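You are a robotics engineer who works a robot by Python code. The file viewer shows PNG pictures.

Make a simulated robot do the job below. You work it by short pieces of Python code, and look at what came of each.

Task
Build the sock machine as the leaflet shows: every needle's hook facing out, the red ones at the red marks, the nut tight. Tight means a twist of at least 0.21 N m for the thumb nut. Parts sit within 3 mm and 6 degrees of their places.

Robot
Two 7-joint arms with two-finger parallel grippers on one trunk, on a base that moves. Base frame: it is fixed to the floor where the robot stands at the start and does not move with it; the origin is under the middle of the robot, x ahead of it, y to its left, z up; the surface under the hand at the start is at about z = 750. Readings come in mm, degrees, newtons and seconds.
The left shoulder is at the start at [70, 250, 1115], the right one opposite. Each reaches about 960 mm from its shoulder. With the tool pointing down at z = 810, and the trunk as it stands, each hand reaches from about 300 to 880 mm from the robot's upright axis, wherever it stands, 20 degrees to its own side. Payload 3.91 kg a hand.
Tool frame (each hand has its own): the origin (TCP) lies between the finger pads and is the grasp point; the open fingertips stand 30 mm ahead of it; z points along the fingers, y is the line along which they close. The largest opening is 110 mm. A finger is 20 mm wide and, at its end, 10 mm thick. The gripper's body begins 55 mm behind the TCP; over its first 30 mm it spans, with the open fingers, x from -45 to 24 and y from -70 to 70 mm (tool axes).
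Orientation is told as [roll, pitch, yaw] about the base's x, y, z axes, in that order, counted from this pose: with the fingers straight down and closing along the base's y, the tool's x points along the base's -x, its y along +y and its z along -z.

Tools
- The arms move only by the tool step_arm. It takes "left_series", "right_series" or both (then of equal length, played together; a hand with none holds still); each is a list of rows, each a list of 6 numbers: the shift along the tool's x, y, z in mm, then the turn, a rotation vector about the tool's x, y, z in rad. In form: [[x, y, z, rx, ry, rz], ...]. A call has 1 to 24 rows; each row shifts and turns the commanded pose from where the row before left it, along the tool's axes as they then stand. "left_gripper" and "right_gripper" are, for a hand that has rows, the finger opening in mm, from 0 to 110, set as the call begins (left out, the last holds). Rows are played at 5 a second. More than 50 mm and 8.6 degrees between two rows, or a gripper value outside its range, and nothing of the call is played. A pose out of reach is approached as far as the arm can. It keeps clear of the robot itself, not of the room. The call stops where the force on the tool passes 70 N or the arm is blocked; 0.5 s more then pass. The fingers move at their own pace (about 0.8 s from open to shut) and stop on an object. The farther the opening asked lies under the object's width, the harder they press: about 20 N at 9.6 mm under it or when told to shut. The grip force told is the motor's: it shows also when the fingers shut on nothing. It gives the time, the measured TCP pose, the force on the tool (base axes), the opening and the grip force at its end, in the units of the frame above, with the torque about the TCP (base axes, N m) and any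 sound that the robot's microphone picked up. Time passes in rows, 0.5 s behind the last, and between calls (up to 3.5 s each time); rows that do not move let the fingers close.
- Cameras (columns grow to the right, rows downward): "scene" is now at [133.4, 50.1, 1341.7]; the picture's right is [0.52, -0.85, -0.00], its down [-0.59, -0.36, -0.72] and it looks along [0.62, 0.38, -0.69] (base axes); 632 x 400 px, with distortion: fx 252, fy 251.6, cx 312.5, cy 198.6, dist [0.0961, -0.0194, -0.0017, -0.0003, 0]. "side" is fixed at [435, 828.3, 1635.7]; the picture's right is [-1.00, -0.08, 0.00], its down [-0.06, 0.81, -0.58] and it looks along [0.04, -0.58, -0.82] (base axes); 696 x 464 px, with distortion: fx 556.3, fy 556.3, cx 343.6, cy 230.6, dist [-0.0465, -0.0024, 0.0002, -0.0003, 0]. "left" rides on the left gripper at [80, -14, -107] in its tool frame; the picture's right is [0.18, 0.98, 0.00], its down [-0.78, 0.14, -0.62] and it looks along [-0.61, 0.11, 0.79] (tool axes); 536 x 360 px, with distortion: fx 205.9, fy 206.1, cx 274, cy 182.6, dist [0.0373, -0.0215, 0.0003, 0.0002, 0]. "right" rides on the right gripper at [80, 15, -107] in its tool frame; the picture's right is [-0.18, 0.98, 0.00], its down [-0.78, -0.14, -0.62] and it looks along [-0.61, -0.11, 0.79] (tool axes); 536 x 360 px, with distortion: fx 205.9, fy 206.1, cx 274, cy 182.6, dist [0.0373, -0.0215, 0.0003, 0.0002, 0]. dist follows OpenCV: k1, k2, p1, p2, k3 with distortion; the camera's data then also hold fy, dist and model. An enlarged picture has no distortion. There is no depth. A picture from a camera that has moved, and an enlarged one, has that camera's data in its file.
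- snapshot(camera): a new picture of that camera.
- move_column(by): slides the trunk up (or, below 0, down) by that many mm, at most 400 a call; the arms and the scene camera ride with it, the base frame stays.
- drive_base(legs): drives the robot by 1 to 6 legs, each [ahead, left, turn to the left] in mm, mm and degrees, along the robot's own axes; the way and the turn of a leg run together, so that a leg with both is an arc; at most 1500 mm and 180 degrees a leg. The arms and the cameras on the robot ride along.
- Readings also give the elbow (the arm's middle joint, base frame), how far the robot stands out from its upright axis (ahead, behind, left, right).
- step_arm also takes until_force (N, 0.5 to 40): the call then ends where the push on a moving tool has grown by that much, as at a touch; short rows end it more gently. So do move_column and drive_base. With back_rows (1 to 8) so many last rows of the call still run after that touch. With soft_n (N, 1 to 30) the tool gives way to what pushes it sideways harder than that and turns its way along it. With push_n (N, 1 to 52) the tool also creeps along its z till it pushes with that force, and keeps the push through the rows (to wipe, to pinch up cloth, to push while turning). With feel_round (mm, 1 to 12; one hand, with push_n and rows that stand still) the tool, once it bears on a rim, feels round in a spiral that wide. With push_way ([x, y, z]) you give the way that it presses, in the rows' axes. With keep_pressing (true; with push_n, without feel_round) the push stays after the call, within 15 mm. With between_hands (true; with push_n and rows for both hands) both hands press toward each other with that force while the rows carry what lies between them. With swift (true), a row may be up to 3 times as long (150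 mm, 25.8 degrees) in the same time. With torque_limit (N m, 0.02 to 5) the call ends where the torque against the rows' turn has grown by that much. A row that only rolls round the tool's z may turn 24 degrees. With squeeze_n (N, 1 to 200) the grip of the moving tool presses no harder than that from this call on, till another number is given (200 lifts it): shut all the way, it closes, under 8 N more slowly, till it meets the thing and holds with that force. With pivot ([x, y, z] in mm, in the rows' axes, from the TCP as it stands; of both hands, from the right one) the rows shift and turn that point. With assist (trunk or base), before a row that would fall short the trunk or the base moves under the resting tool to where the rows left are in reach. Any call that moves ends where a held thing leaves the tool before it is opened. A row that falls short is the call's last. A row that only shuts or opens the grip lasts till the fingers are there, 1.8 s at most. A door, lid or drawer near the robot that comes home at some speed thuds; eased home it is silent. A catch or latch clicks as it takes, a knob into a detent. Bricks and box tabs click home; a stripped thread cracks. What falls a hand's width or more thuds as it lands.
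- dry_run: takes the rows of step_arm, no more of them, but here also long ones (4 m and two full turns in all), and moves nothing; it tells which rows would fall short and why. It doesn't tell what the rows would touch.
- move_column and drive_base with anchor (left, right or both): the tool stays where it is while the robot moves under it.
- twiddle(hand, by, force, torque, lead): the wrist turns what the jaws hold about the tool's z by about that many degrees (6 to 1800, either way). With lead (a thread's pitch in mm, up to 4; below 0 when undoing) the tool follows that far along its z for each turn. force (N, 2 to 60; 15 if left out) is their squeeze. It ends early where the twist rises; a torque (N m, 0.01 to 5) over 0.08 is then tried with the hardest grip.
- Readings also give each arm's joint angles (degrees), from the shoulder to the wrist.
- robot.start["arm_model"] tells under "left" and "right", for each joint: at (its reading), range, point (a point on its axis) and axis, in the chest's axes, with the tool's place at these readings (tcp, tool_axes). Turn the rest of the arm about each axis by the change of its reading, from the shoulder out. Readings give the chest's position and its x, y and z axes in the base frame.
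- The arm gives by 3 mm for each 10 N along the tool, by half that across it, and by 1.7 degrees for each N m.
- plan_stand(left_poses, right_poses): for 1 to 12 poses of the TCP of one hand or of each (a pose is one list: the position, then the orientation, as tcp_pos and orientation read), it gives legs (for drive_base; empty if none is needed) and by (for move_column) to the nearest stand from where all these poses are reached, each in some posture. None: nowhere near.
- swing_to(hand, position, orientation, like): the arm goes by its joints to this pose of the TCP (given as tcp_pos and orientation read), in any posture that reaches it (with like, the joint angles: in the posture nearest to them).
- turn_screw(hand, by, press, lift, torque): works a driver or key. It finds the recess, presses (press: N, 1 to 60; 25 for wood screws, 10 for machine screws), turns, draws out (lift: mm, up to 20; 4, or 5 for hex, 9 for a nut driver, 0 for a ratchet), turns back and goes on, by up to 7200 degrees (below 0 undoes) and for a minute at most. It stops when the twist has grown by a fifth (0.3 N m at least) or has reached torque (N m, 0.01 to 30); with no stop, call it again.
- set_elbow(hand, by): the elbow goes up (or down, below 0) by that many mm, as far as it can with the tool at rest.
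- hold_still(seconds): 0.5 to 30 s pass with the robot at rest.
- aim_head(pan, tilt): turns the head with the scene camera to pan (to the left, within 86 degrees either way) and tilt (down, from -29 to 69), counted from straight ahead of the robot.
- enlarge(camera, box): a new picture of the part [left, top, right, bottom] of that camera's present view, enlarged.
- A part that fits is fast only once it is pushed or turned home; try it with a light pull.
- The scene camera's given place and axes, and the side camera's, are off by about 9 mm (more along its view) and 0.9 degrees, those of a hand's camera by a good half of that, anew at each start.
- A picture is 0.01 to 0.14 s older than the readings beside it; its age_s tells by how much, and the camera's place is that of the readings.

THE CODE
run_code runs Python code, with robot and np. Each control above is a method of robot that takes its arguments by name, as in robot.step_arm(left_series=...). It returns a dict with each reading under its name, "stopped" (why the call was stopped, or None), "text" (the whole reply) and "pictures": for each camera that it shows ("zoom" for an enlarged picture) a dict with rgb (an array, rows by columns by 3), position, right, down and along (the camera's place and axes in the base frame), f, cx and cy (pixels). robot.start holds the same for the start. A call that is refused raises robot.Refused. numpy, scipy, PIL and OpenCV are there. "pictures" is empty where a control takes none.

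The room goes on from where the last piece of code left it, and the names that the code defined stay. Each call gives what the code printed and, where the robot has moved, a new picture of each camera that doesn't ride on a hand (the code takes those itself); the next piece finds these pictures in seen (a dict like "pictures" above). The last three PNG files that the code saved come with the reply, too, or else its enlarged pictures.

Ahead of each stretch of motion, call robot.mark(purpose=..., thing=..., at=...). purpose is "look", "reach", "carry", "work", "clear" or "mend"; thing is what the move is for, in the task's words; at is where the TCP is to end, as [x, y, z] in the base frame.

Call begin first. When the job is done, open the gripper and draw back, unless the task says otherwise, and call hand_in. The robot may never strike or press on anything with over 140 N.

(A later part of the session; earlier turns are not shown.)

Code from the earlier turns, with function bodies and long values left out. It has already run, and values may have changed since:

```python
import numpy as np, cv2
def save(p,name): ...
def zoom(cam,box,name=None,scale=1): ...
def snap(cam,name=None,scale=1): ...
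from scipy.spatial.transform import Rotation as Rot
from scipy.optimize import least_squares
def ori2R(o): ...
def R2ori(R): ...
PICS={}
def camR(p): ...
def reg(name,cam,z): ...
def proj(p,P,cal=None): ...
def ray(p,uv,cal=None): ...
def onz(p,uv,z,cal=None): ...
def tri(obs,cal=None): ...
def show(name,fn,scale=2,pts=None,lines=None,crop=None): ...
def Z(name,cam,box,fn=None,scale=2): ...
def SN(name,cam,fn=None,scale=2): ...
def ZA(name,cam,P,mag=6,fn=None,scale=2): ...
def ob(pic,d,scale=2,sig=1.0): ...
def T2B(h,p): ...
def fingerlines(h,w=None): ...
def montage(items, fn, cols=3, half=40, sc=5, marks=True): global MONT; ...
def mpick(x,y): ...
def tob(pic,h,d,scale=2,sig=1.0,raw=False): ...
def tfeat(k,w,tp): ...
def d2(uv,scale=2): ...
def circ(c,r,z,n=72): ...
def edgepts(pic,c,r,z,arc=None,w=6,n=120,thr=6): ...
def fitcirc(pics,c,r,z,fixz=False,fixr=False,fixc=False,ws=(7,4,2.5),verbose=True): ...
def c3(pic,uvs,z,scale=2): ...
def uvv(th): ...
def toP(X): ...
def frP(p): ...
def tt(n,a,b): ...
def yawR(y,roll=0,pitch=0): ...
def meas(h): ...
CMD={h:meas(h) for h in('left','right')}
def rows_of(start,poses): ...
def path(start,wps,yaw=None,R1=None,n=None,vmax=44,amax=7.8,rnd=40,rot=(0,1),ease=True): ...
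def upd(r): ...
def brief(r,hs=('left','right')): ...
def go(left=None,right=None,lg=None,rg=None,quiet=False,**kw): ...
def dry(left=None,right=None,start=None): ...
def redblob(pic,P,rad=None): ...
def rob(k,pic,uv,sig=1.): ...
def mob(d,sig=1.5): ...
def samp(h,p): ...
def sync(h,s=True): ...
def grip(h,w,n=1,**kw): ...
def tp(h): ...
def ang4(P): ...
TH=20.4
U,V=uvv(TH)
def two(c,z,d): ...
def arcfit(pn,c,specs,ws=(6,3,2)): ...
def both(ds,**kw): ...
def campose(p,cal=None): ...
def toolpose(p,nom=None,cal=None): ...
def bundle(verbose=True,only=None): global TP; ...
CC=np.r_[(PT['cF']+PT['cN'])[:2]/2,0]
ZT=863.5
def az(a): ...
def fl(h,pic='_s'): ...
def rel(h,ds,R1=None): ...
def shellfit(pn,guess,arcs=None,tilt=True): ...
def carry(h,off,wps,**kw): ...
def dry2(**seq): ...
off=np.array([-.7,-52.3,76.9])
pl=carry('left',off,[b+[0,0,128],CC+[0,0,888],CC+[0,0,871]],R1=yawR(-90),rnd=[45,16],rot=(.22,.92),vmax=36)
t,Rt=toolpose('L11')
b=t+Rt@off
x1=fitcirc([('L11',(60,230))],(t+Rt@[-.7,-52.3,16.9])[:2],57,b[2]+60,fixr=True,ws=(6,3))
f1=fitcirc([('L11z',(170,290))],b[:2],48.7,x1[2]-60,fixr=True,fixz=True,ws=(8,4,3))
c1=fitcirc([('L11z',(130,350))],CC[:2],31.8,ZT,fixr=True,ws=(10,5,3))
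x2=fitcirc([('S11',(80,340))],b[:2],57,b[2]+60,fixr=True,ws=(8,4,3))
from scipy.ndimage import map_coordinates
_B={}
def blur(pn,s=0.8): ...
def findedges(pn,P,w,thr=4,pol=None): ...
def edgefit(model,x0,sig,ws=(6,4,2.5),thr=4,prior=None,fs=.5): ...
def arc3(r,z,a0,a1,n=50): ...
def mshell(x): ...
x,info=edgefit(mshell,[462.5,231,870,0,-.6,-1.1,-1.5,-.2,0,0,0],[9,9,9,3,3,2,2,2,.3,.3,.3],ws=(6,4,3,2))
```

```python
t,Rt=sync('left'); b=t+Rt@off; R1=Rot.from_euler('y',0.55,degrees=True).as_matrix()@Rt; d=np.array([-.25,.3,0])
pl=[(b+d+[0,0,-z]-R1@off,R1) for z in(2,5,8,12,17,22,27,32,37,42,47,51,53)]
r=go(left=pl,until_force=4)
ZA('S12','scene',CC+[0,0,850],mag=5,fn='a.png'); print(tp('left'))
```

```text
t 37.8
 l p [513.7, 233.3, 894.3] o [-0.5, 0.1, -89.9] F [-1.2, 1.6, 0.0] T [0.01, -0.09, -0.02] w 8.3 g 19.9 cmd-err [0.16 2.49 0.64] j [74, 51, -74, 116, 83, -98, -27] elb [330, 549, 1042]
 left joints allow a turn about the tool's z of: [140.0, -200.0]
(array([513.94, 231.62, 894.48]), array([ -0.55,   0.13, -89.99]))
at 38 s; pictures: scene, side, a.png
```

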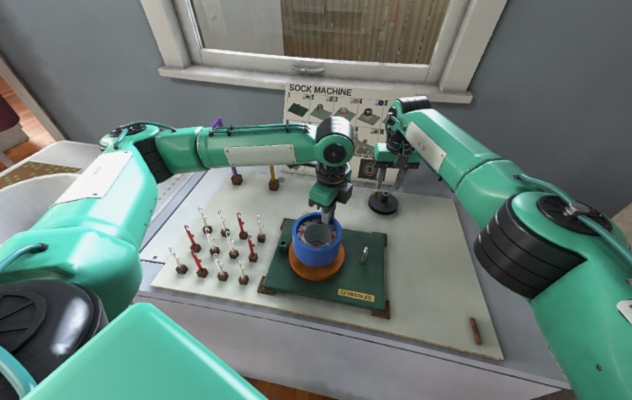

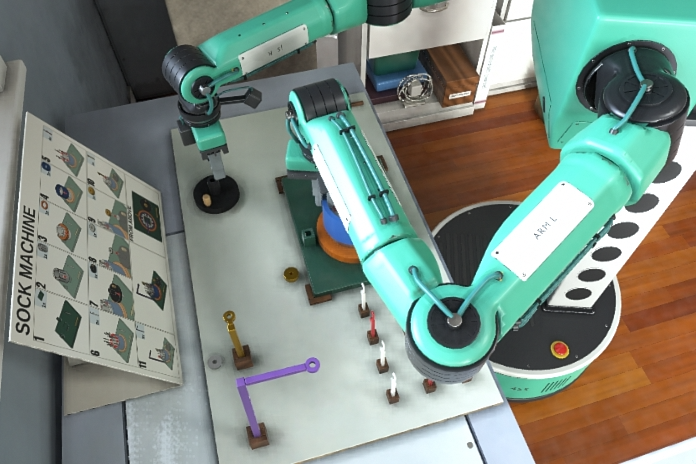

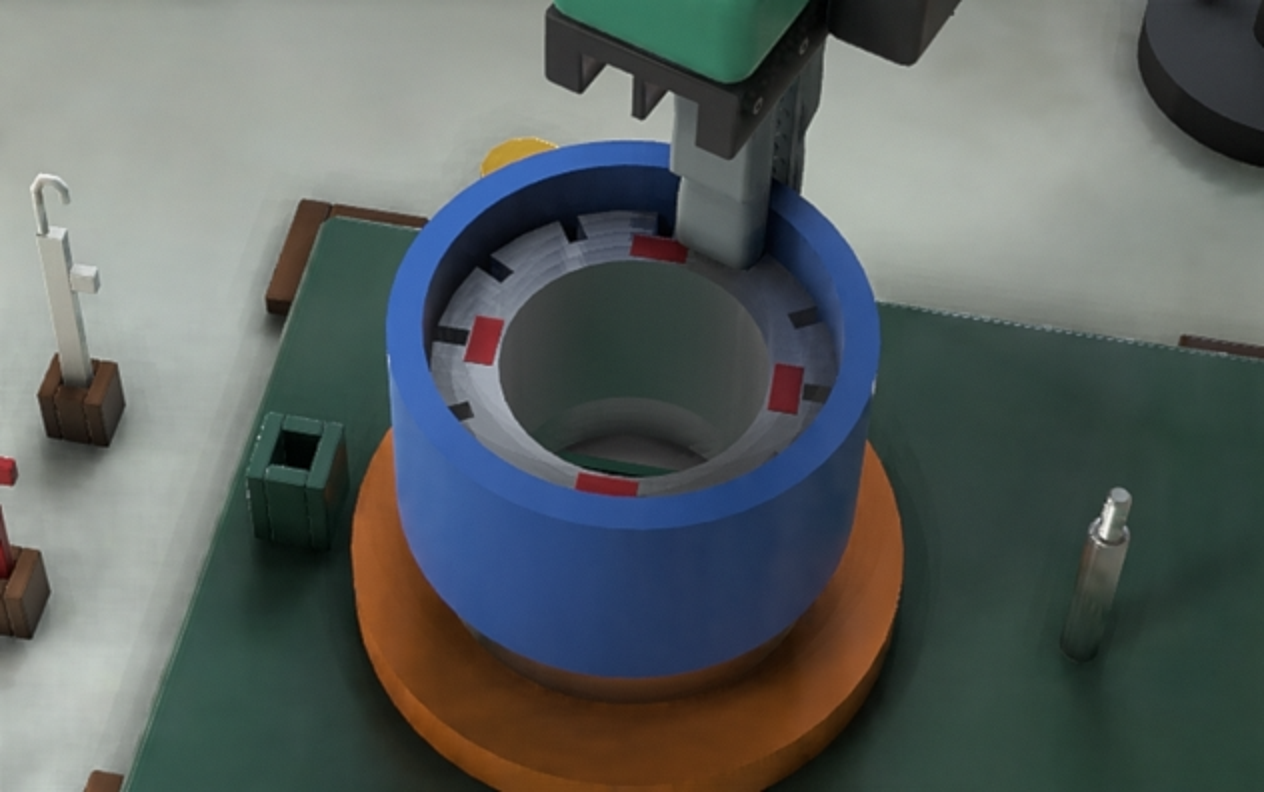

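```python
sync('left')
robot.mark(purpose='clear',thing='blue shell',at=[float(x) for x in CMD['left'][0]])
grip('left',16)
ZA('S13','scene',CC+[0,0,850],mag=5,fn='a.png'); fitcirc([('S13',(100,300))],CC,57,854,fixr=True)
Sa=[(1175,149),(1003,122),(832,96),(668,71),(1095,320),(911,289),(731,260),(555,231),(1001,519),(806,484),(613,449),(424,416)]
Da=[(363,117),(424,294),(489,481),(558,682),(594,60),(660,232),(732,416),(811,615),(818,2),(891,173),(972,354),(1056,546)]
COL='WRWWRWWRWWRW'; AP=[]
for a,b,c in zip(Sa,Da,COL):
    X,e=tri([('S_n1',d2(a)),('D_nd',d2(b))]); AP.append(X); print(c,toP(X),e)
Z('L13','left',[110,20,410,221],'b.png')
```

```text
t 38.3
 l p [514.0, 233.4, 894.4] o [-0.5, 0.0, -89.9] F [0.2, 0.1, 2.3] T [0.01, 0.0, 0.0] w 15.4 g 0.0 cmd-err [ 0.06  1.78 -0.08] j [74, 51, -74, 116, 83, -98, -27] elb [327, 550, 1042]
 left_mean force: [-0.33, 0.24, 1.73]
 right_mean force: [0.03, -0.59, 0.05]
 left joints allow a turn about the tool's z of: [140.0, -200.0]
circle c [462.79 232.12] z 853.40 r 57.00 med 0.05 n 90
W [ 32.09 155.75 859.62] [0.36, 0.36]
R [ 32.18 207.38 859.51] [0.28, 0.28]
W [ 31.92 259.04 859.94] [0.67, 0.67]
W [ 31.96 310.24 859.65] [0.69, 0.69]
R [-29.66 155.88 859.79] [0.3, 0.3]
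W [-29.39 207.37 859.82] [0.53, 0.53]
W [-29.46 258.85 859.61] [0.68, 0.68]
R [-29.54 310.67 859.34] [0.49, 0.49]
W [-91.39 155.79 860.21] [0.79, 0.79]
W [-91.  207.3 859.3] [0.66, 0.66]
R [-91.11 259.11 859.41] [0.49, 0.49]
W [-91.16 310.6  859.4 ] [0.78, 0.78]
at 38 s; pictures: scene, side, a.png, b.png
```

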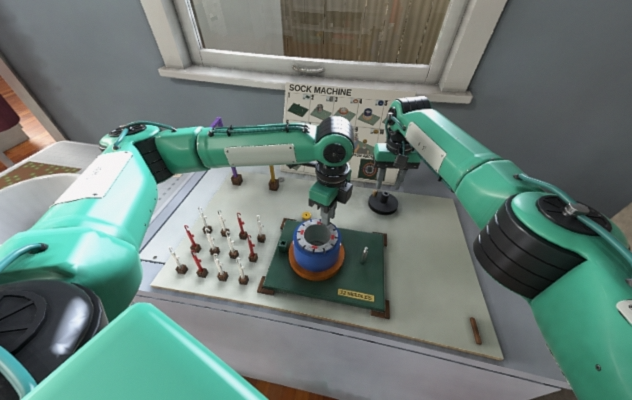

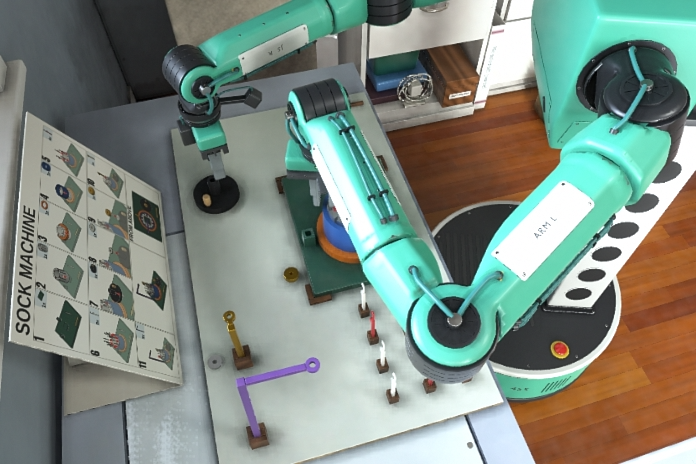

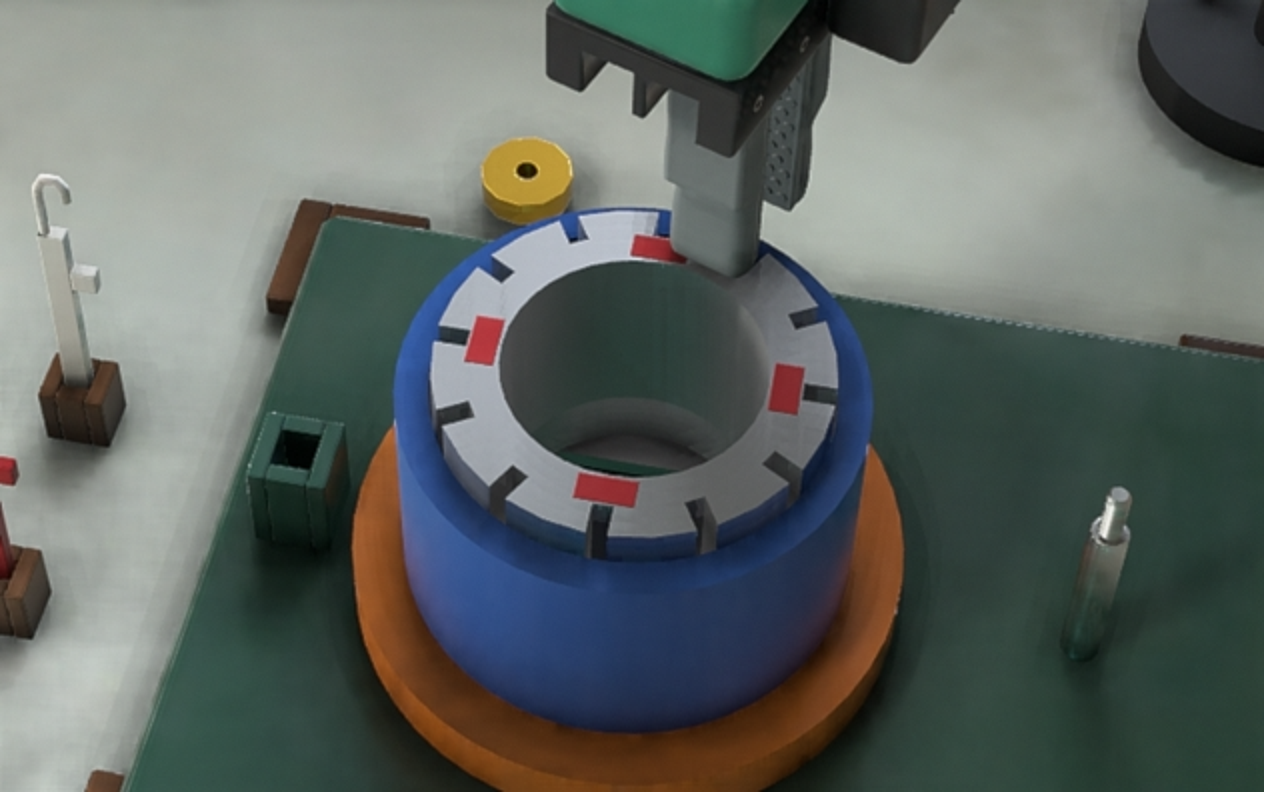

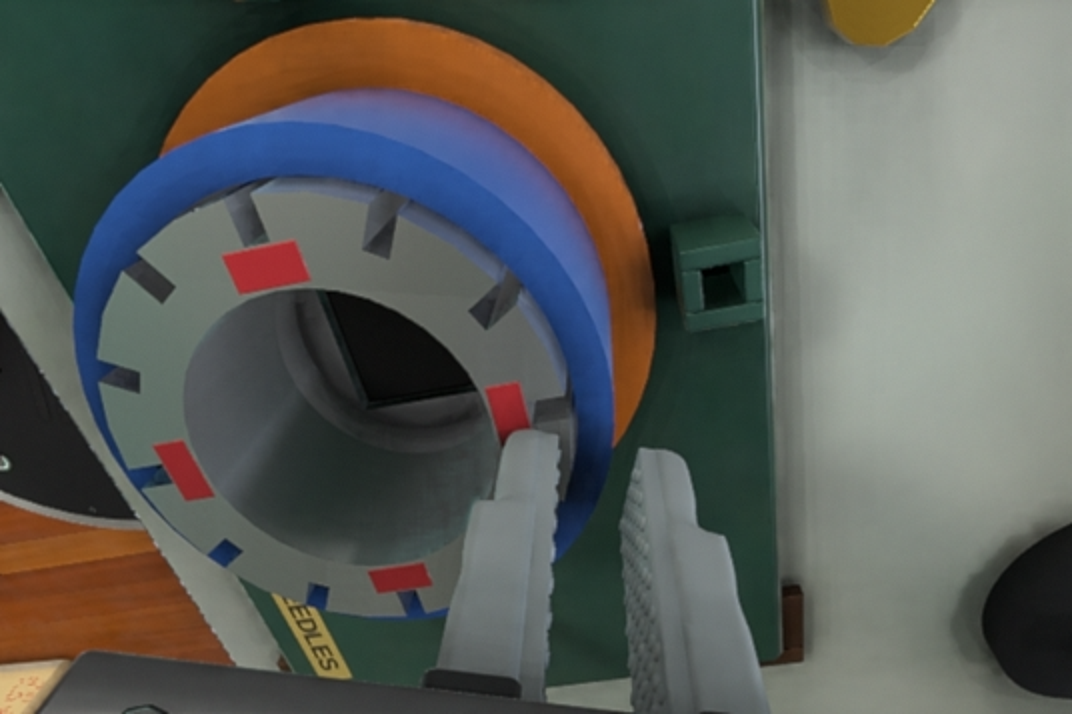

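```python
ZA('L13z','left',CC+[0,0,ZT],mag=2.9)
def seg(a,b,n=8,m=.15): t=np.linspace(m,1-m,n)[:,None]; return np.array(a,float)*(1-t)+np.array(b,float)*t
def Rz(a): return Rot.from_euler('z',a,degrees=True).as_matrix()
SL=dict(rb=40.5,w0=2.2,w1=2.2,m0=32.5,m1=39.4,mw=7.0,ri=31.85)
def cylcurves(slots,marks,S=None):
    S=S or SL; out=[]
    for k in slots:
        R=Rz(30*k)
        out+=[seg((S['rb'],s*S['w0'],0),(47.8,s*S['w1'],0),6)@R.T for s in(-1,1)]+[seg((S['rb'],-S['w0'],0),(S['rb'],S['w0'],0),4,.25)@R.T]
    for k in marks:
        R=Rz(30*k); a,b,w=S['m0'],S['m1'],S['mw']
        out+=[seg((a,s*w,0),(b,s*w,0),6)@R.T for s in(-1,1)]+[seg((b,-w,0),(b,-3,0),4)@R.T,seg((b,3,0),(b,w,0),4)@R.T]
    return out
def mc(x):
    S=dict(zip(SL,x[4:])); R=Rz(x[3])
    return [('L13z',P@R.T+x[:3]) for P in cylcurves([1,2,3,4,5,6,7,8,9],[3,6,9],S)+[arc3(S['ri'],0,30,280,80)]]
x,info=edgefit(mc,[461.2,230.3,863,20.4]+list(SL.values()),[9,9,9,3,1,1,1,1,1,1,.02],ws=(6,4,2.5,2)); print(x[:4],dict(zip(SL,x[4:].round(2))))
show('L13z','a.png',2.5,lines=[m[1] for m in mc(x)])
for uv in[(643,684),(766,682),(534,637)]:
    o,d=ray('D5',d2(uv)); 
    f=lambda s:np.linalg.norm((o+d*s-CC)[:2])-47.9
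    ss=np.linspace(900,1200,3001); i=np.argmax(np.array([f(s) for s in ss])<0); print('slot floor',o+d*ss[i])
```

```text
[461.36 230.09 862.46  20.24] {'rb': np.float64(40.0), 'w0': np.float64(2.45), 'w1': np.float64(2.44), 'm0': np.float64(32.5), 'm1': np.float64(39.58), 'mw': np.float64(7.0), 'ri': np.float64(31.85)}
slot floor [469.75 278.87 808.89]
slot floor [445.21 276.32 808.73]
slot floor [492.61 268.64 808.04]
at 38 s; pictures: a.png
```

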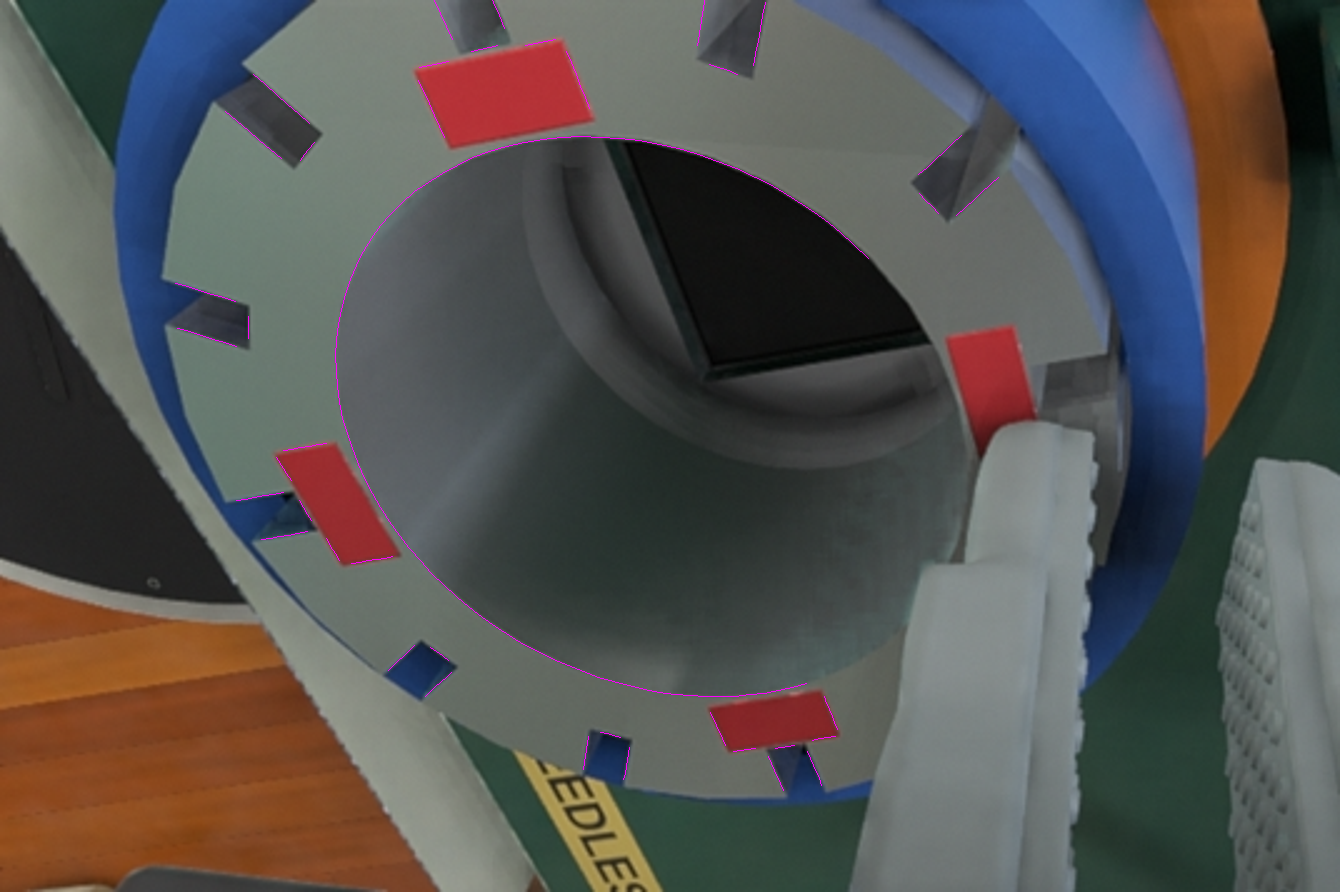

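```python
SL.update(rb=40.0,w0=2.45,w1=2.45,m1=39.55)
GU=[32.0,-29.5,-91.1]; GV=[157.6,209.2,260.8,312.3]
NP=[frP((GU[i//4],GV[i%4],0)) for i in range(12)]
def to_needle(i,opt,zh=899,top=949):
    t,Rt=sync('left'); g=NP[i]+[0,0,zh]; y0=R2ori(Rt)[2]; y1=TH-90 if opt=='A' else TH+90
    if y0>120: y0-=360
    dy=y1-y0
    wps=[np.r_[t[:2],top],np.r_[g[:2],top],g]
    pl=path(CMD['left'],wps,R1=yawR(y1),yaw=dy,rnd=[22,40],rot=(.10,.88),amax=8.2)
    return pl
pl=to_needle(4,'A',top=925); print(len(pl),dry2(left=pl))
robot.mark(purpose='reach',thing='red needle',at=[float(NP[4][0]),float(NP[4][1]),850])
go(left=pl); print(tp('left'),NP[4])
ZA('N1','left',NP[4]+[0,0,815],mag=6,fn='a.png'); SN('N1f','left','b.png'); ZA('N1s','scene',NP[4]+[0,0,840],mag=6,fn='c.png')
```

```text
7 every row is in reach
t 40.2
 l p [379.2, 370.2, 895.8] o [0.2, -0.1, -69.6] F [-0.2, 0.3, 0.3] T [0.0, 0.04, -0.02] w 15.4 g 0.0 cmd-err [-0.49  1.16 -3.2 ] j [67, 84, -71, 136, 85, -89, -18] elb [132, 645, 1095]
 left joints allow a turn about the tool's z of: [150.0, -190.0]
(array([379.83, 368.85, 897.29]), array([  0.26,  -0.09, -69.77])) [379.69 369.04   0.  ]
at 40 s; pictures: scene, side, a.png, b.png, c.png
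```

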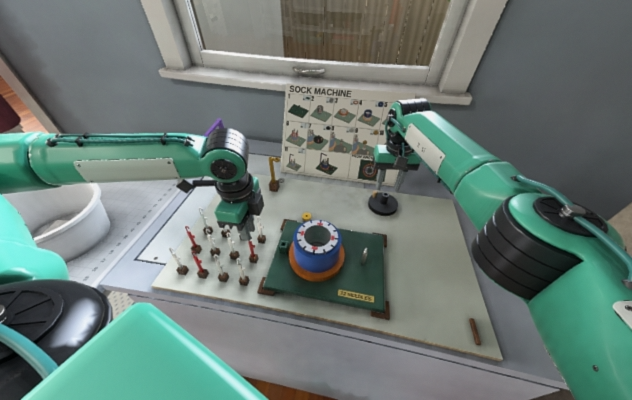

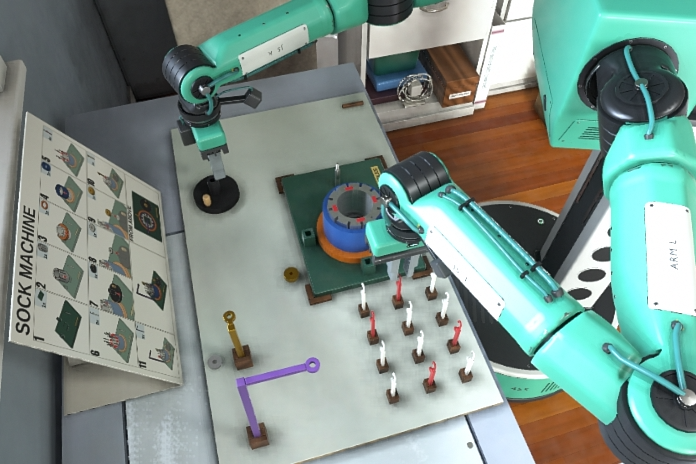

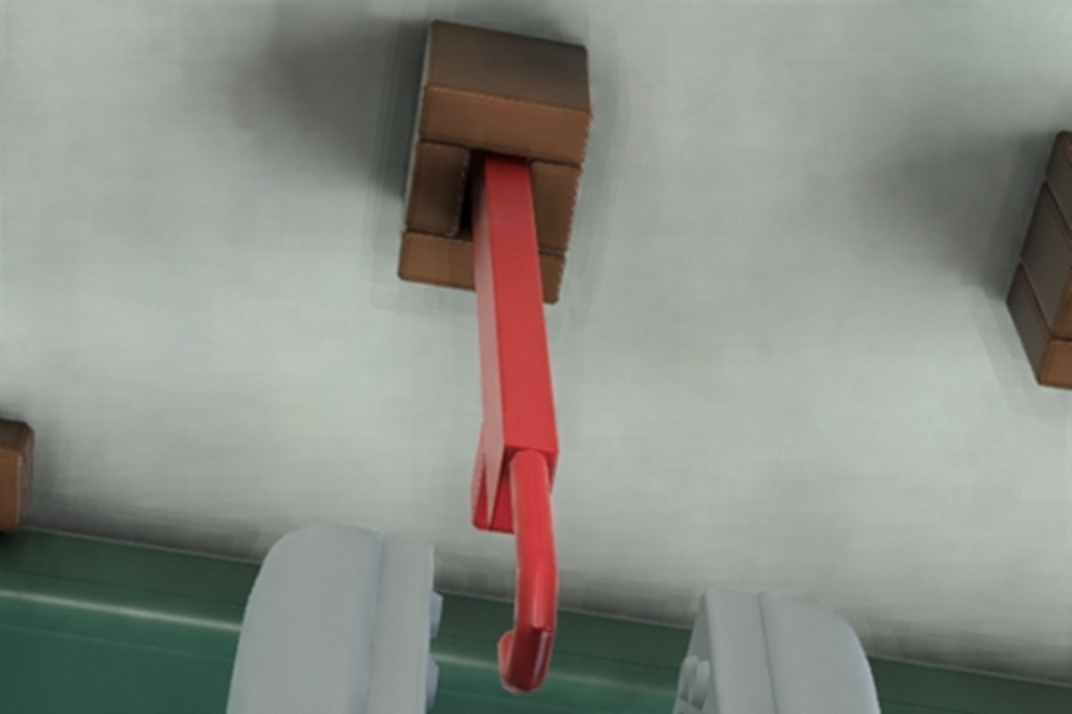

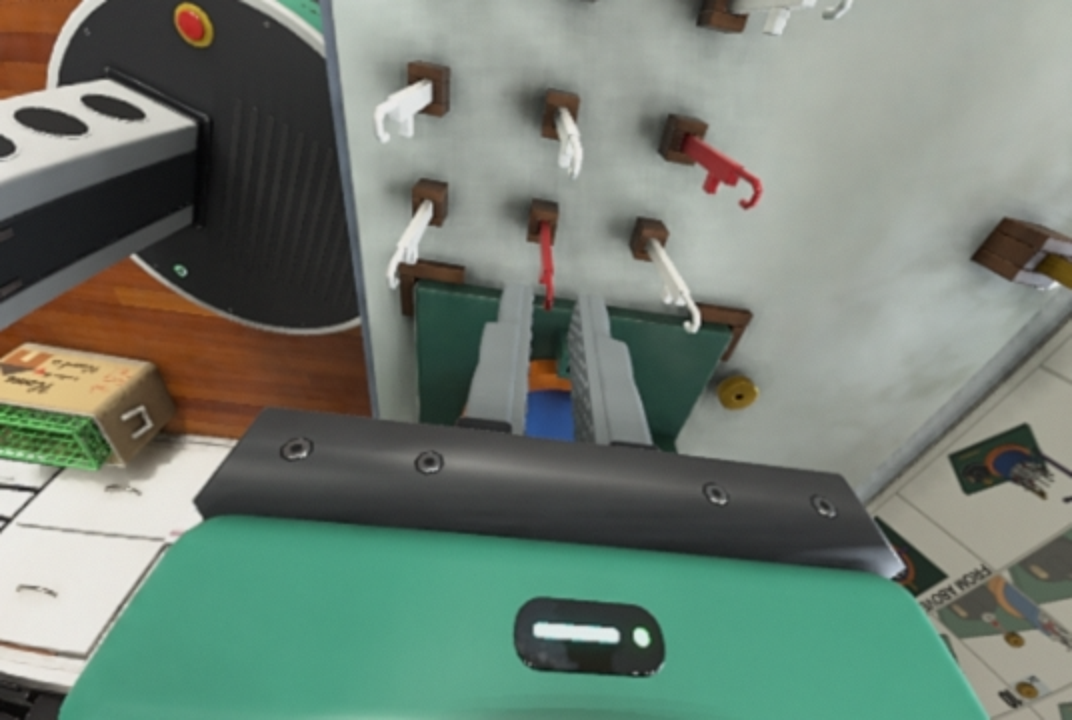

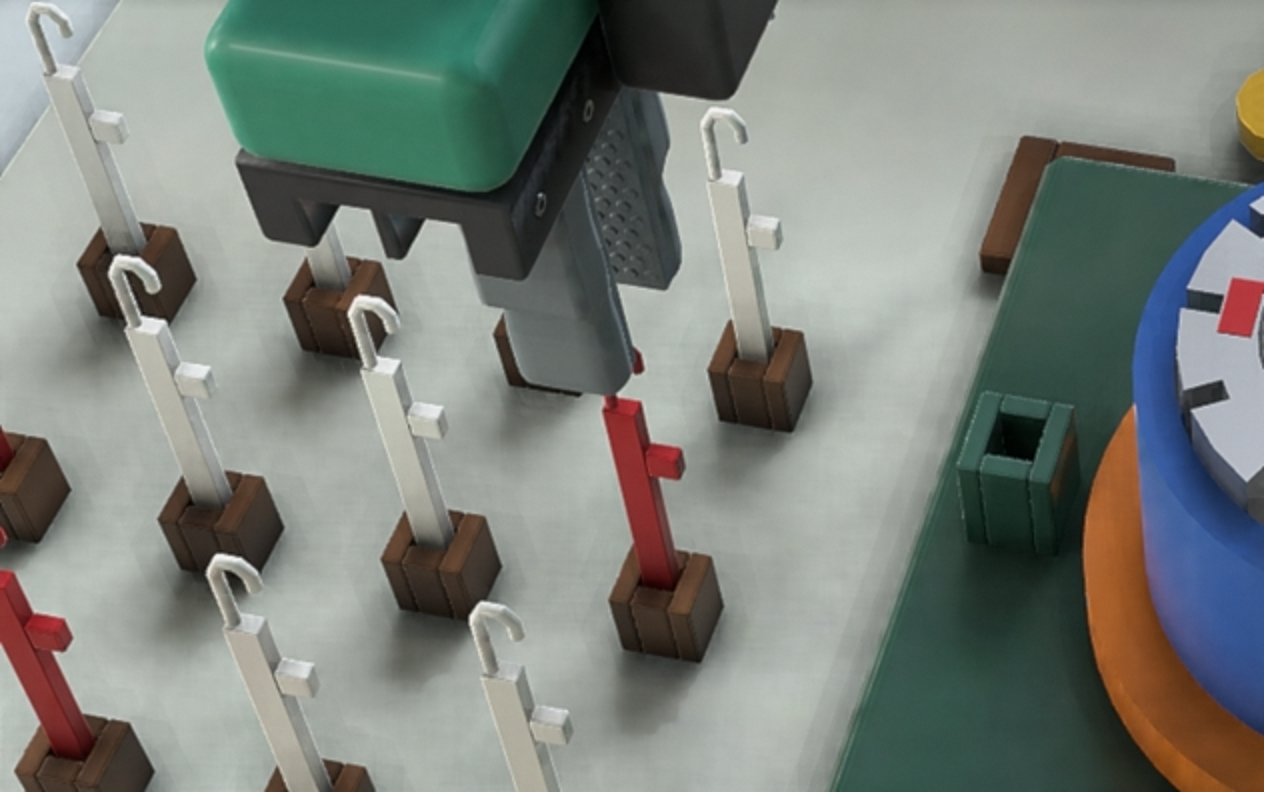

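```python
import itertools
def boxedges(lo,hi,cam,sil=True,zr=None,n=10):
    """edges of a box seen from cam (local axes): silhouette only, or all visible"""
    lo=np.array(lo,float);hi=np.array(hi,float); out=[]
    front=lambda ax,s:(cam[ax]>hi[ax]) if s else (cam[ax]<lo[ax])
    for ax in range(3):
        a,b=[k for k in range(3) if k!=ax]
        for sa,sb in itertools.product((0,1),(0,1)):
            f=int(front(a,sa))+int(front(b,sb))
            if f==1 or (f==2 and not sil): out.append((ax,sa,sb))
    return out
def boxcurves(lo,hi,E,zr=None,dens=.8):
    out=[]
    for ax,sa,sb in E:
        a,b=[k for k in range(3) if k!=ax]; p=np.array(lo,float); p[a]=(lo,hi)[sa][a]; p[b]=(lo,hi)[sb][b]; q=p.copy(); q[ax]=hi[ax]
        if zr is not None:
            if ax==2: p[2]=max(p[2],zr[0]); q[2]=min(q[2],zr[1])
            elif not zr[0]<=p[2]<=zr[1]: continue
        out.append(seg(p,q,14 if ax==2 else 7,.06 if ax==2 else .2))
    return out
ZB=760.3
def loccam(pn,p,R): return R.T@(campose(PICS[pn])[0]-p)
p0=NP[4]+[0,0,ZB]; R0=Rz(TH-90)
EE={pn:(boxedges((-9,-7.5,0),(9,7.5,18),loccam(pn,p0,R0)),boxedges((-3.5,-2,0),(3.5,2,77),loccam(pn,p0,R0),False),boxedges((3.5,-2,57),(10.5,2,63),loccam(pn,p0,R0))) for pn in('N1','N1s')}
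def mn(x):
    hx,hy,hz,nx,ny,nz,b0,b1,bx=x[6:15]; out=[]
    for pn,o in(('N1',x[:3]),('N1s',x[3:6])):
        cs=boxcurves((-hx,-hy,0),(hx,hy,hz),EE[pn][0])+boxcurves((-nx,-ny,0),(nx,ny,nz),EE[pn][1],zr=(22,99))
        if pn=='N1s': cs+=boxcurves((nx,-ny,b0),(bx,ny,b1),[e for e in EE[pn][2] if not(e[0]!=0 and e[1]==0)])
        out+=[(pn,c@R0.T+o) for c in cs]
    return out
x,info=edgefit(mn,np.r_[p0,p0,9,7.5,18,3.5,2,77,57,63,10.5],[3,3,.3,3,3,.1,1,1,2,1,1,2,2,2,2],ws=(9,6,4,2.5,2)); print(x[:3]-p0,x[3:6]-p0,x[6:]); print(info)
show('N1','a.png',2,lines=[m[1] for m in mn(x) if m[0]=='N1']); show('N1s','b.png',5,lines=[m[1] for m in mn(x) if m[0]=='N1s'],crop=(260,170,400,350))
```

```text
Traceback (most recent call last):
  File "code47", line 33, in <module>
    x,info=edgefit(mn,np.r_[p0,p0,9,7.5,18,3.5,2,77,57,63,10.5],[3,3,.3,3,3,.1,1,1,2,1,1,2,2,2,2],ws=(9,6,4,2.5,2)); print(x[:3]-p0,x[3:6]-p0,x[6:]); print(info)
           ~~~~~~~^^^^^^^^^^^^^^^^^^^^^^^^^^^^^^^^^^^^^^^^^^^^^^^^^^^^^^^^^^^^^^^^^^^^^^^^^^^^^^^^^^^^^^^^^^^^^^^^^
  File "code42", line 25, in edgefit
    s=least_squares(res,x,loss='cauchy',f_scale=max(fs,w/6)); x=s.x
  File "code42", line 23, in res
    r=[((proj(m[0],m[1])-e)*n).sum(1)[ok] for m,(e,n,ok) in zip(model(y),F)]
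         ~~~~~~~~~~~~~~~^~
ValueError: operands could not be broadcast together with shapes (14,2) (7,2)
at 40 s; pictures: none, as the robot has not moved
```

```python
def edgefit(model,x0,sig,ws=(6,4,2.5),thr=4,prior=None,fs=.5):
    x=np.array(x0,float); x0=np.array(x0 if prior is None else prior,float); sig=np.array(sig,float)
    for w in ws:
        M=model(x); F=[findedges(m[0],m[1],w,thr,m[2] if len(m)>2 else None) for m in M]
        grp={}
        for i,m in enumerate(M): grp.setdefault(m[0],[]).append(i)
        cat={pn:[np.concatenate([F[i][k] for i in ii]) for k in range(3)] for pn,ii in grp.items()}
        def raw(y):
            M=model(y); return np.concatenate([((proj(pn,np.concatenate([M[i][1] for i in ii]))-cat[pn][0])*cat[pn][1]).sum(1)[cat[pn][2]] for pn,ii in grp.items()])
        c=max(fs,w/5)
        for it in range(3):
            r0=raw(x); J=np.stack([(raw(x+1e-3*e)-r0)/1e-3 for e in np.eye(len(x))],1); d=np.zeros(len(x))
            for k in range(15):
                r=r0+J@d; W=1/(1+(r/c)**2)/.6**2*.35
                H=J.T@(J*W[:,None])+np.diag(1/sig**2); d=np.linalg.solve(H,-J.T@(W*r0)-(x-x0)/sig**2)
            x=x+d
            if abs(d).max()<.02: break
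    global LASTSD; LASTSD=np.sqrt(np.diag(np.linalg.inv(H)))
    info=[(int(ok.sum()),round(float(np.median(abs(((proj(m[0],m[1])-e)*n).sum(1)[ok]))),1) if ok.any() else -1) for m,(e,n,ok) in zip(model(x),F)]
    return x,info
x,info=edgefit(mn,np.r_[p0,p0,9,7.5,18,3.5,2,77,57,63,10.5],[3,3,.3,3,3,.1,1,1,2,1,1,2,2,2,2],ws=(9,6,4,2.5,2)); print(x[:3]-p0,x[3:6]-p0,x[6:]); print(info)
show('N1','a.png',2,lines=[m[1] for m in mn(x) if m[0]=='N1']); show('N1s','b.png',5,lines=[m[1] for m in mn(x) if m[0]=='N1s'],crop=(260,170,400,350))
```

```text
[-0.32 -1.8   0.02] [-1.43  1.2  -0.  ] [ 9.87  7.52 15.13  3.52  1.96 75.67 57.12 63.23 10.56]
[(1, 0.3), (6, 1.5), (7, 0.1), (3, 0.0), (14, 0.4), (1, 1.6), (7, 0.1), (6, 0.6), (7, 0.2), (4, 0.2), (2, 1.4), (2, 0.6), (6, 1.0), (2, 0.6), (4, 0.2), (7, 0.1), (7, 0.2), (14, 0.1), (0, -1), (0, -1), (0, -1), (7, 0.2), (5, 0.5), (12, 0.7), (14, 0.5), (12, 0.6), (7, 0.2), (7, 0.0), (7, 0.3), (14, 0.1)]
at 40 s; pictures: a.png, b.png
```

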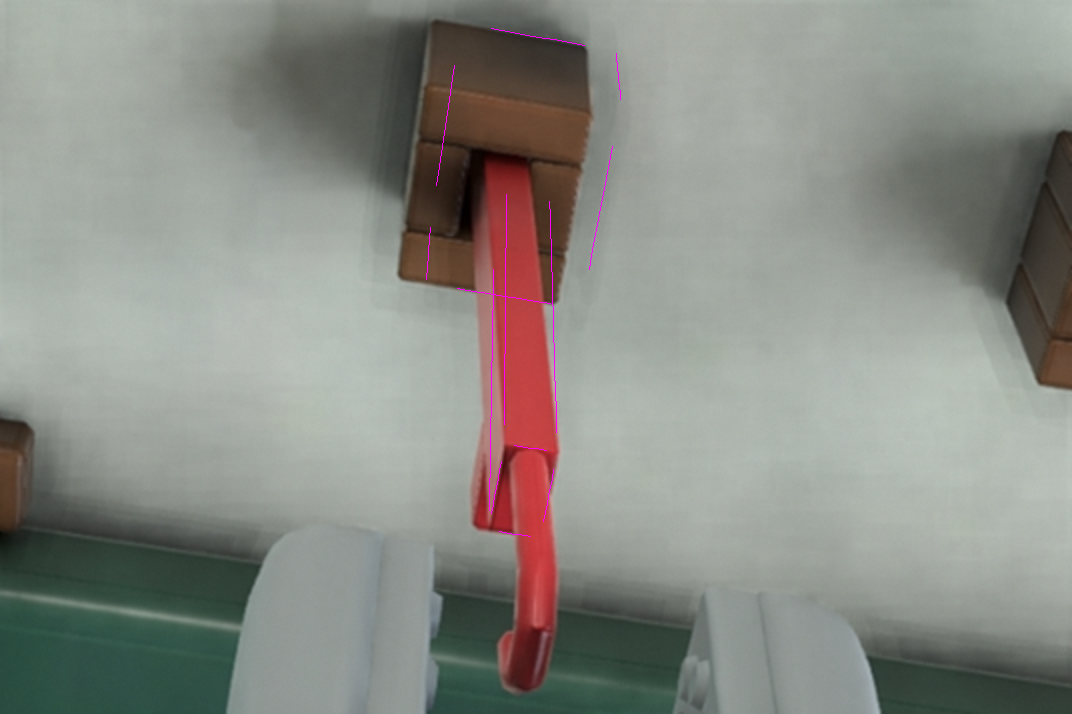

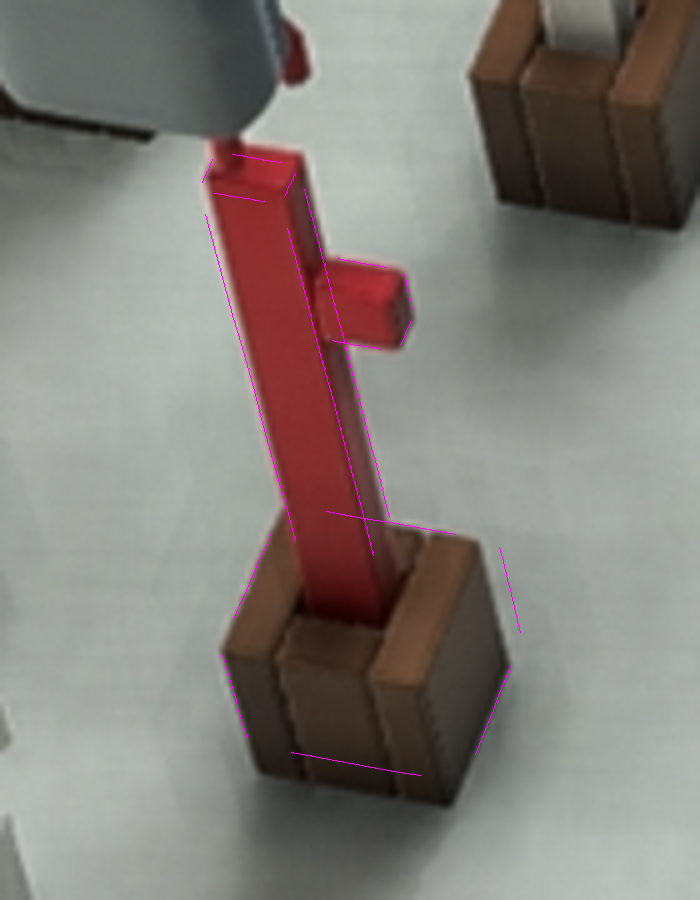

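```python
def coarse(pn,curves,dirs,rng,step,cap=25,s=1.3,pols=None):
    """shift (along dirs) of the curves that lies best on edges"""
    img=cv2.GaussianBlur(PICS[pn]['rgb'].astype(np.float32),(0,0),s); gx=cv2.Sobel(img,cv2.CV_32F,1,0)/8; gy=cv2.Sobel(img,cv2.CV_32F,0,1)/8
    N=[]
    for c in curves:
        tt=np.gradient(proj(pn,c),axis=0); n=np.c_[tt[:,1],-tt[:,0]]; N.append(n/(np.linalg.norm(n,axis=1)[:,None]+1e-9))
    N=np.concatenate(N); P=np.concatenate(curves); uv=proj(pn,P); J=[(proj(pn,P+d)-proj(pn,P-d))/2 for d in dirs]; H,W=img.shape[:2]; best=(-1,None)
    rng=np.broadcast_to(rng,len(dirs))
    for a in itertools.product(*[np.arange(-r,r+1e-6,step) for r in rng]):
        q=np.round(uv+sum(ai*j for ai,j in zip(a,J))).astype(int); ok=(q[:,0]>=0)&(q[:,0]<W)&(q[:,1]>=0)&(q[:,1]<H); q=q[ok]
        g=np.linalg.norm(gx[q[:,1],q[:,0]]*N[ok,:1]+gy[q[:,1],q[:,0]]*N[ok,1:],axis=1); sc=np.sqrt(np.minimum(g,cap)).sum()
        if sc>best[0]: best=(sc,sum(ai*np.array(d) for ai,d in zip(a,dirs)))
    return best[1]
x0=np.r_[p0,p0,9,7.5,18,3.5,2,77,57,63,10.5]
for pn,o in(('N1',0),('N1s',3)):
    d=coarse(pn,[m[1] for m in mn(x0) if m[0]==pn],[U,V],5,.25); x0[o:o+3]+=d; print(d)
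x,info=edgefit(mn,x0,[3,3,.3,3,3,.1,1,1,2,1,1,2,2,2,2],ws=(4,3,2.5,2)); print(x[:3]-p0,x[3:6]-p0,x[6:]); print(info)
show('N1','a.png',2,lines=[m[1] for m in mn(x) if m[0]=='N1']); show('N1s','b.png',5,lines=[m[1] for m in mn(x) if m[0]=='N1s'],crop=(260,170,400,350))
print(PICS['N1s']['position'],PICS['S13']['position'])
```

```text
[-2.93 -2.16  0.  ]
[-1.69  0.97  0.  ]
[-3.04 -2.72 -0.  ] [-1.62  1.03  0.  ] [ 9.79  7.49 15.63  3.45  1.71 75.99 57.28 63.97 10.68]
[(5, 0.9), (5, 1.4), (7, 0.1), (4, 0.1), (14, 0.2), (14, 0.1), (0, -1), (4, 0.9), (1, 0.2), (6, 0.3), (6, 0.9), (0, -1), (0, -1), (3, 0.4), (4, 0.3), (7, 0.1), (7, 0.2), (14, 0.1), (0, -1), (1, 1.7), (0, -1), (7, 0.2), (6, 0.3), (13, 0.5), (13, 0.4), (12, 0.4), (7, 0.1), (7, 0.0), (7, 0.1), (14, 0.0)]
[ 133.6   50.9 1341.6] [ 134.2   50.1 1337.7]
at 40 s; pictures: a.png, b.png
```

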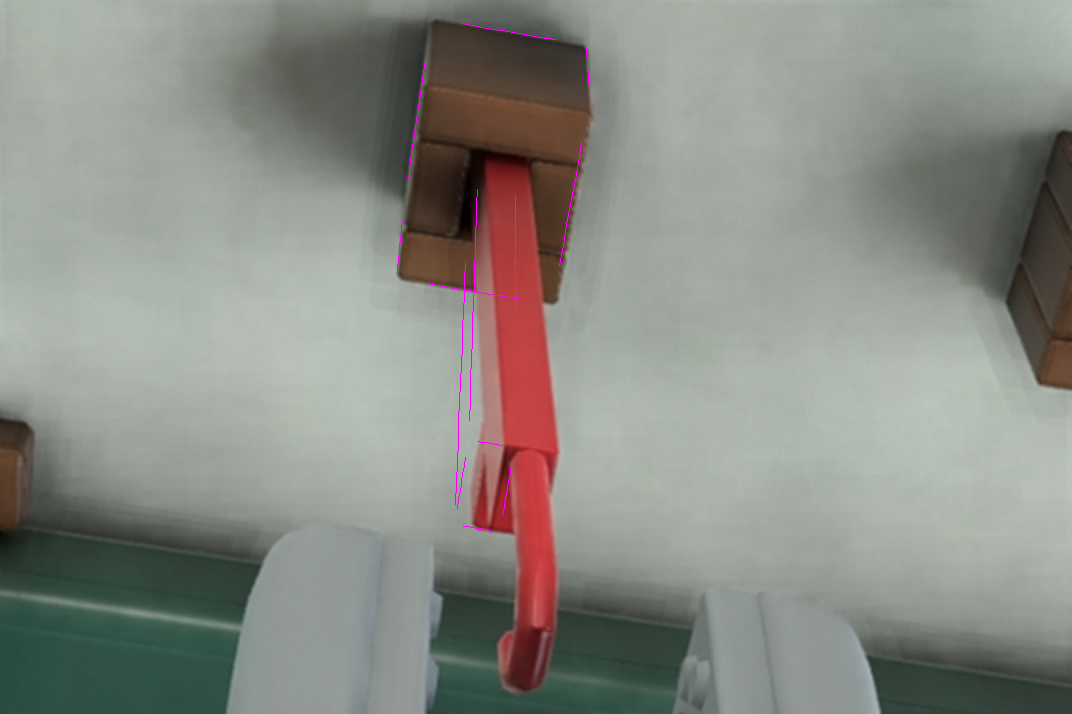

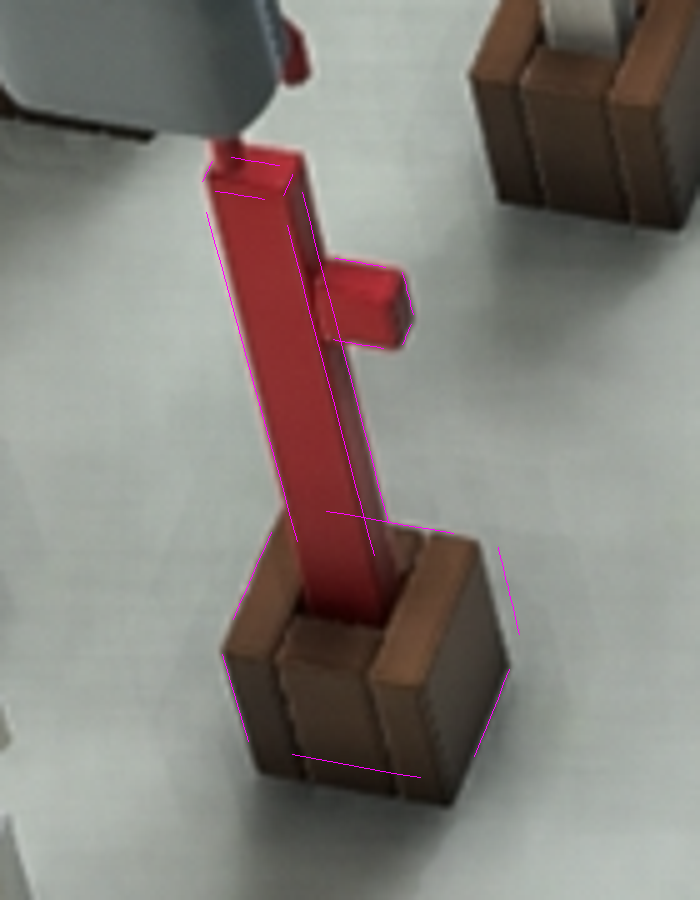

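```python
p1=p0-3*U
ZA('N1d','side',p1+[0,0,40],mag=6)
PN=('N1','N1s','N1d')
EE={pn:(boxedges((-9,-7.3,0),(9,7.3,18),loccam(pn,p1,R0)),boxedges((-3.5,-2,0),(3.5,2,77),loccam(pn,p1,R0),False),boxedges((3.5,-2,57),(10.5,2,63),loccam(pn,p1,R0))) for pn in PN}
def mn(x):
    hx,hy,hz,nx,ny,nz,b0,b1,bx,ox,oy,rx,ry=x[9:]; out=[]; Rn=Rot.from_rotvec(np.radians([rx,ry,0])).as_matrix()
    for j,pn in enumerate(PN):
        o=x[3*j:3*j+3]; cs=boxcurves((-nx,-ny,0),(nx,ny,nz),EE[pn][1],zr=(22,99))
        if pn=='N1s': cs+=boxcurves((nx,-ny,b0),(bx,ny,b1),[e for e in EE[pn][2] if not(e[0]!=0 and e[1]==0)])
        cs=[c@Rn.T+[ox,oy,0] for c in cs]+boxcurves((-hx,-hy,0),(hx,hy,hz),EE[pn][0])
        out+=[(pn,c@R0.T+o) for c in cs]
    return out
x0=np.r_[p1,p1,p1,9.1,7.3,18,3.5,1.8,77,57,63,10.5,0,-.5,-2.5,0]
for j,pn in enumerate(PN):
    d=coarse(pn,[m[1] for m in mn(x0) if m[0]==pn][-6:],[U,V],4,.25); x0[3*j:3*j+3]+=d; print(d)
x,info=edgefit(mn,x0,[3,3,1,3,3,.1,3,3,.1,1,1,2,1,1,2,2,2,2,.5,.5,1,1],ws=(6,4,3,2.5,2)); print(x[:3]-p1,x[3:6]-p1,x[6:9]-p1,x[9:]); print(info)
show('N1','a.png',2,lines=[m[1] for m in mn(x) if m[0]=='N1']); show('N1s','b.png',5,lines=[m[1] for m in mn(x) if m[0]=='N1s'],crop=(260,170,400,350))
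show('N1d','c.png',3,lines=[m[1] for m in mn(x) if m[0]=='N1d'],crop=(260,100,440,340))
```

```text
[-0.35 -1.2   0.  ]
[-0.82  0.76  0.  ]
[-1.2   0.35  0.  ]
[-0.47 -0.84 -0.11] [-0.94  0.44 -0.  ] [-1.05  0.4   0.  ] [ 8.9   7.43 19.99  3.45  1.99 77.94 58.46 64.24 10.18 -0.08 -0.05 -1.99  0.01]
[(7, 0.1), (6, 0.3), (7, 0.4), (4, 0.1), (12, 0.1), (14, 0.1), (12, 0.2), (7, 1.4), (7, 0.1), (7, 0.1), (5, 0.2), (14, 0.2), (14, 0.9), (6, 0.8), (7, 0.2), (7, 0.4), (4, 0.7), (14, 0.4), (14, 0.6), (12, 0.2), (7, 0.2), (7, 0.0), (7, 0.4), (14, 0.1), (7, 0.2), (4, 0.5), (7, 0.1), (7, 0.1), (14, 0.0), (14, 0.1), (4, 0.3), (7, 0.2), (3, 1.1), (7, 0.1), (13, 0.1), (14, 0.1), (13, 0.3), (7, 0.3), (7, 0.3), (7, 0.4), (4, 0.4), (14, 0.3), (14, 0.0)]
at 40 s; pictures: a.png, b.png, c.png
```

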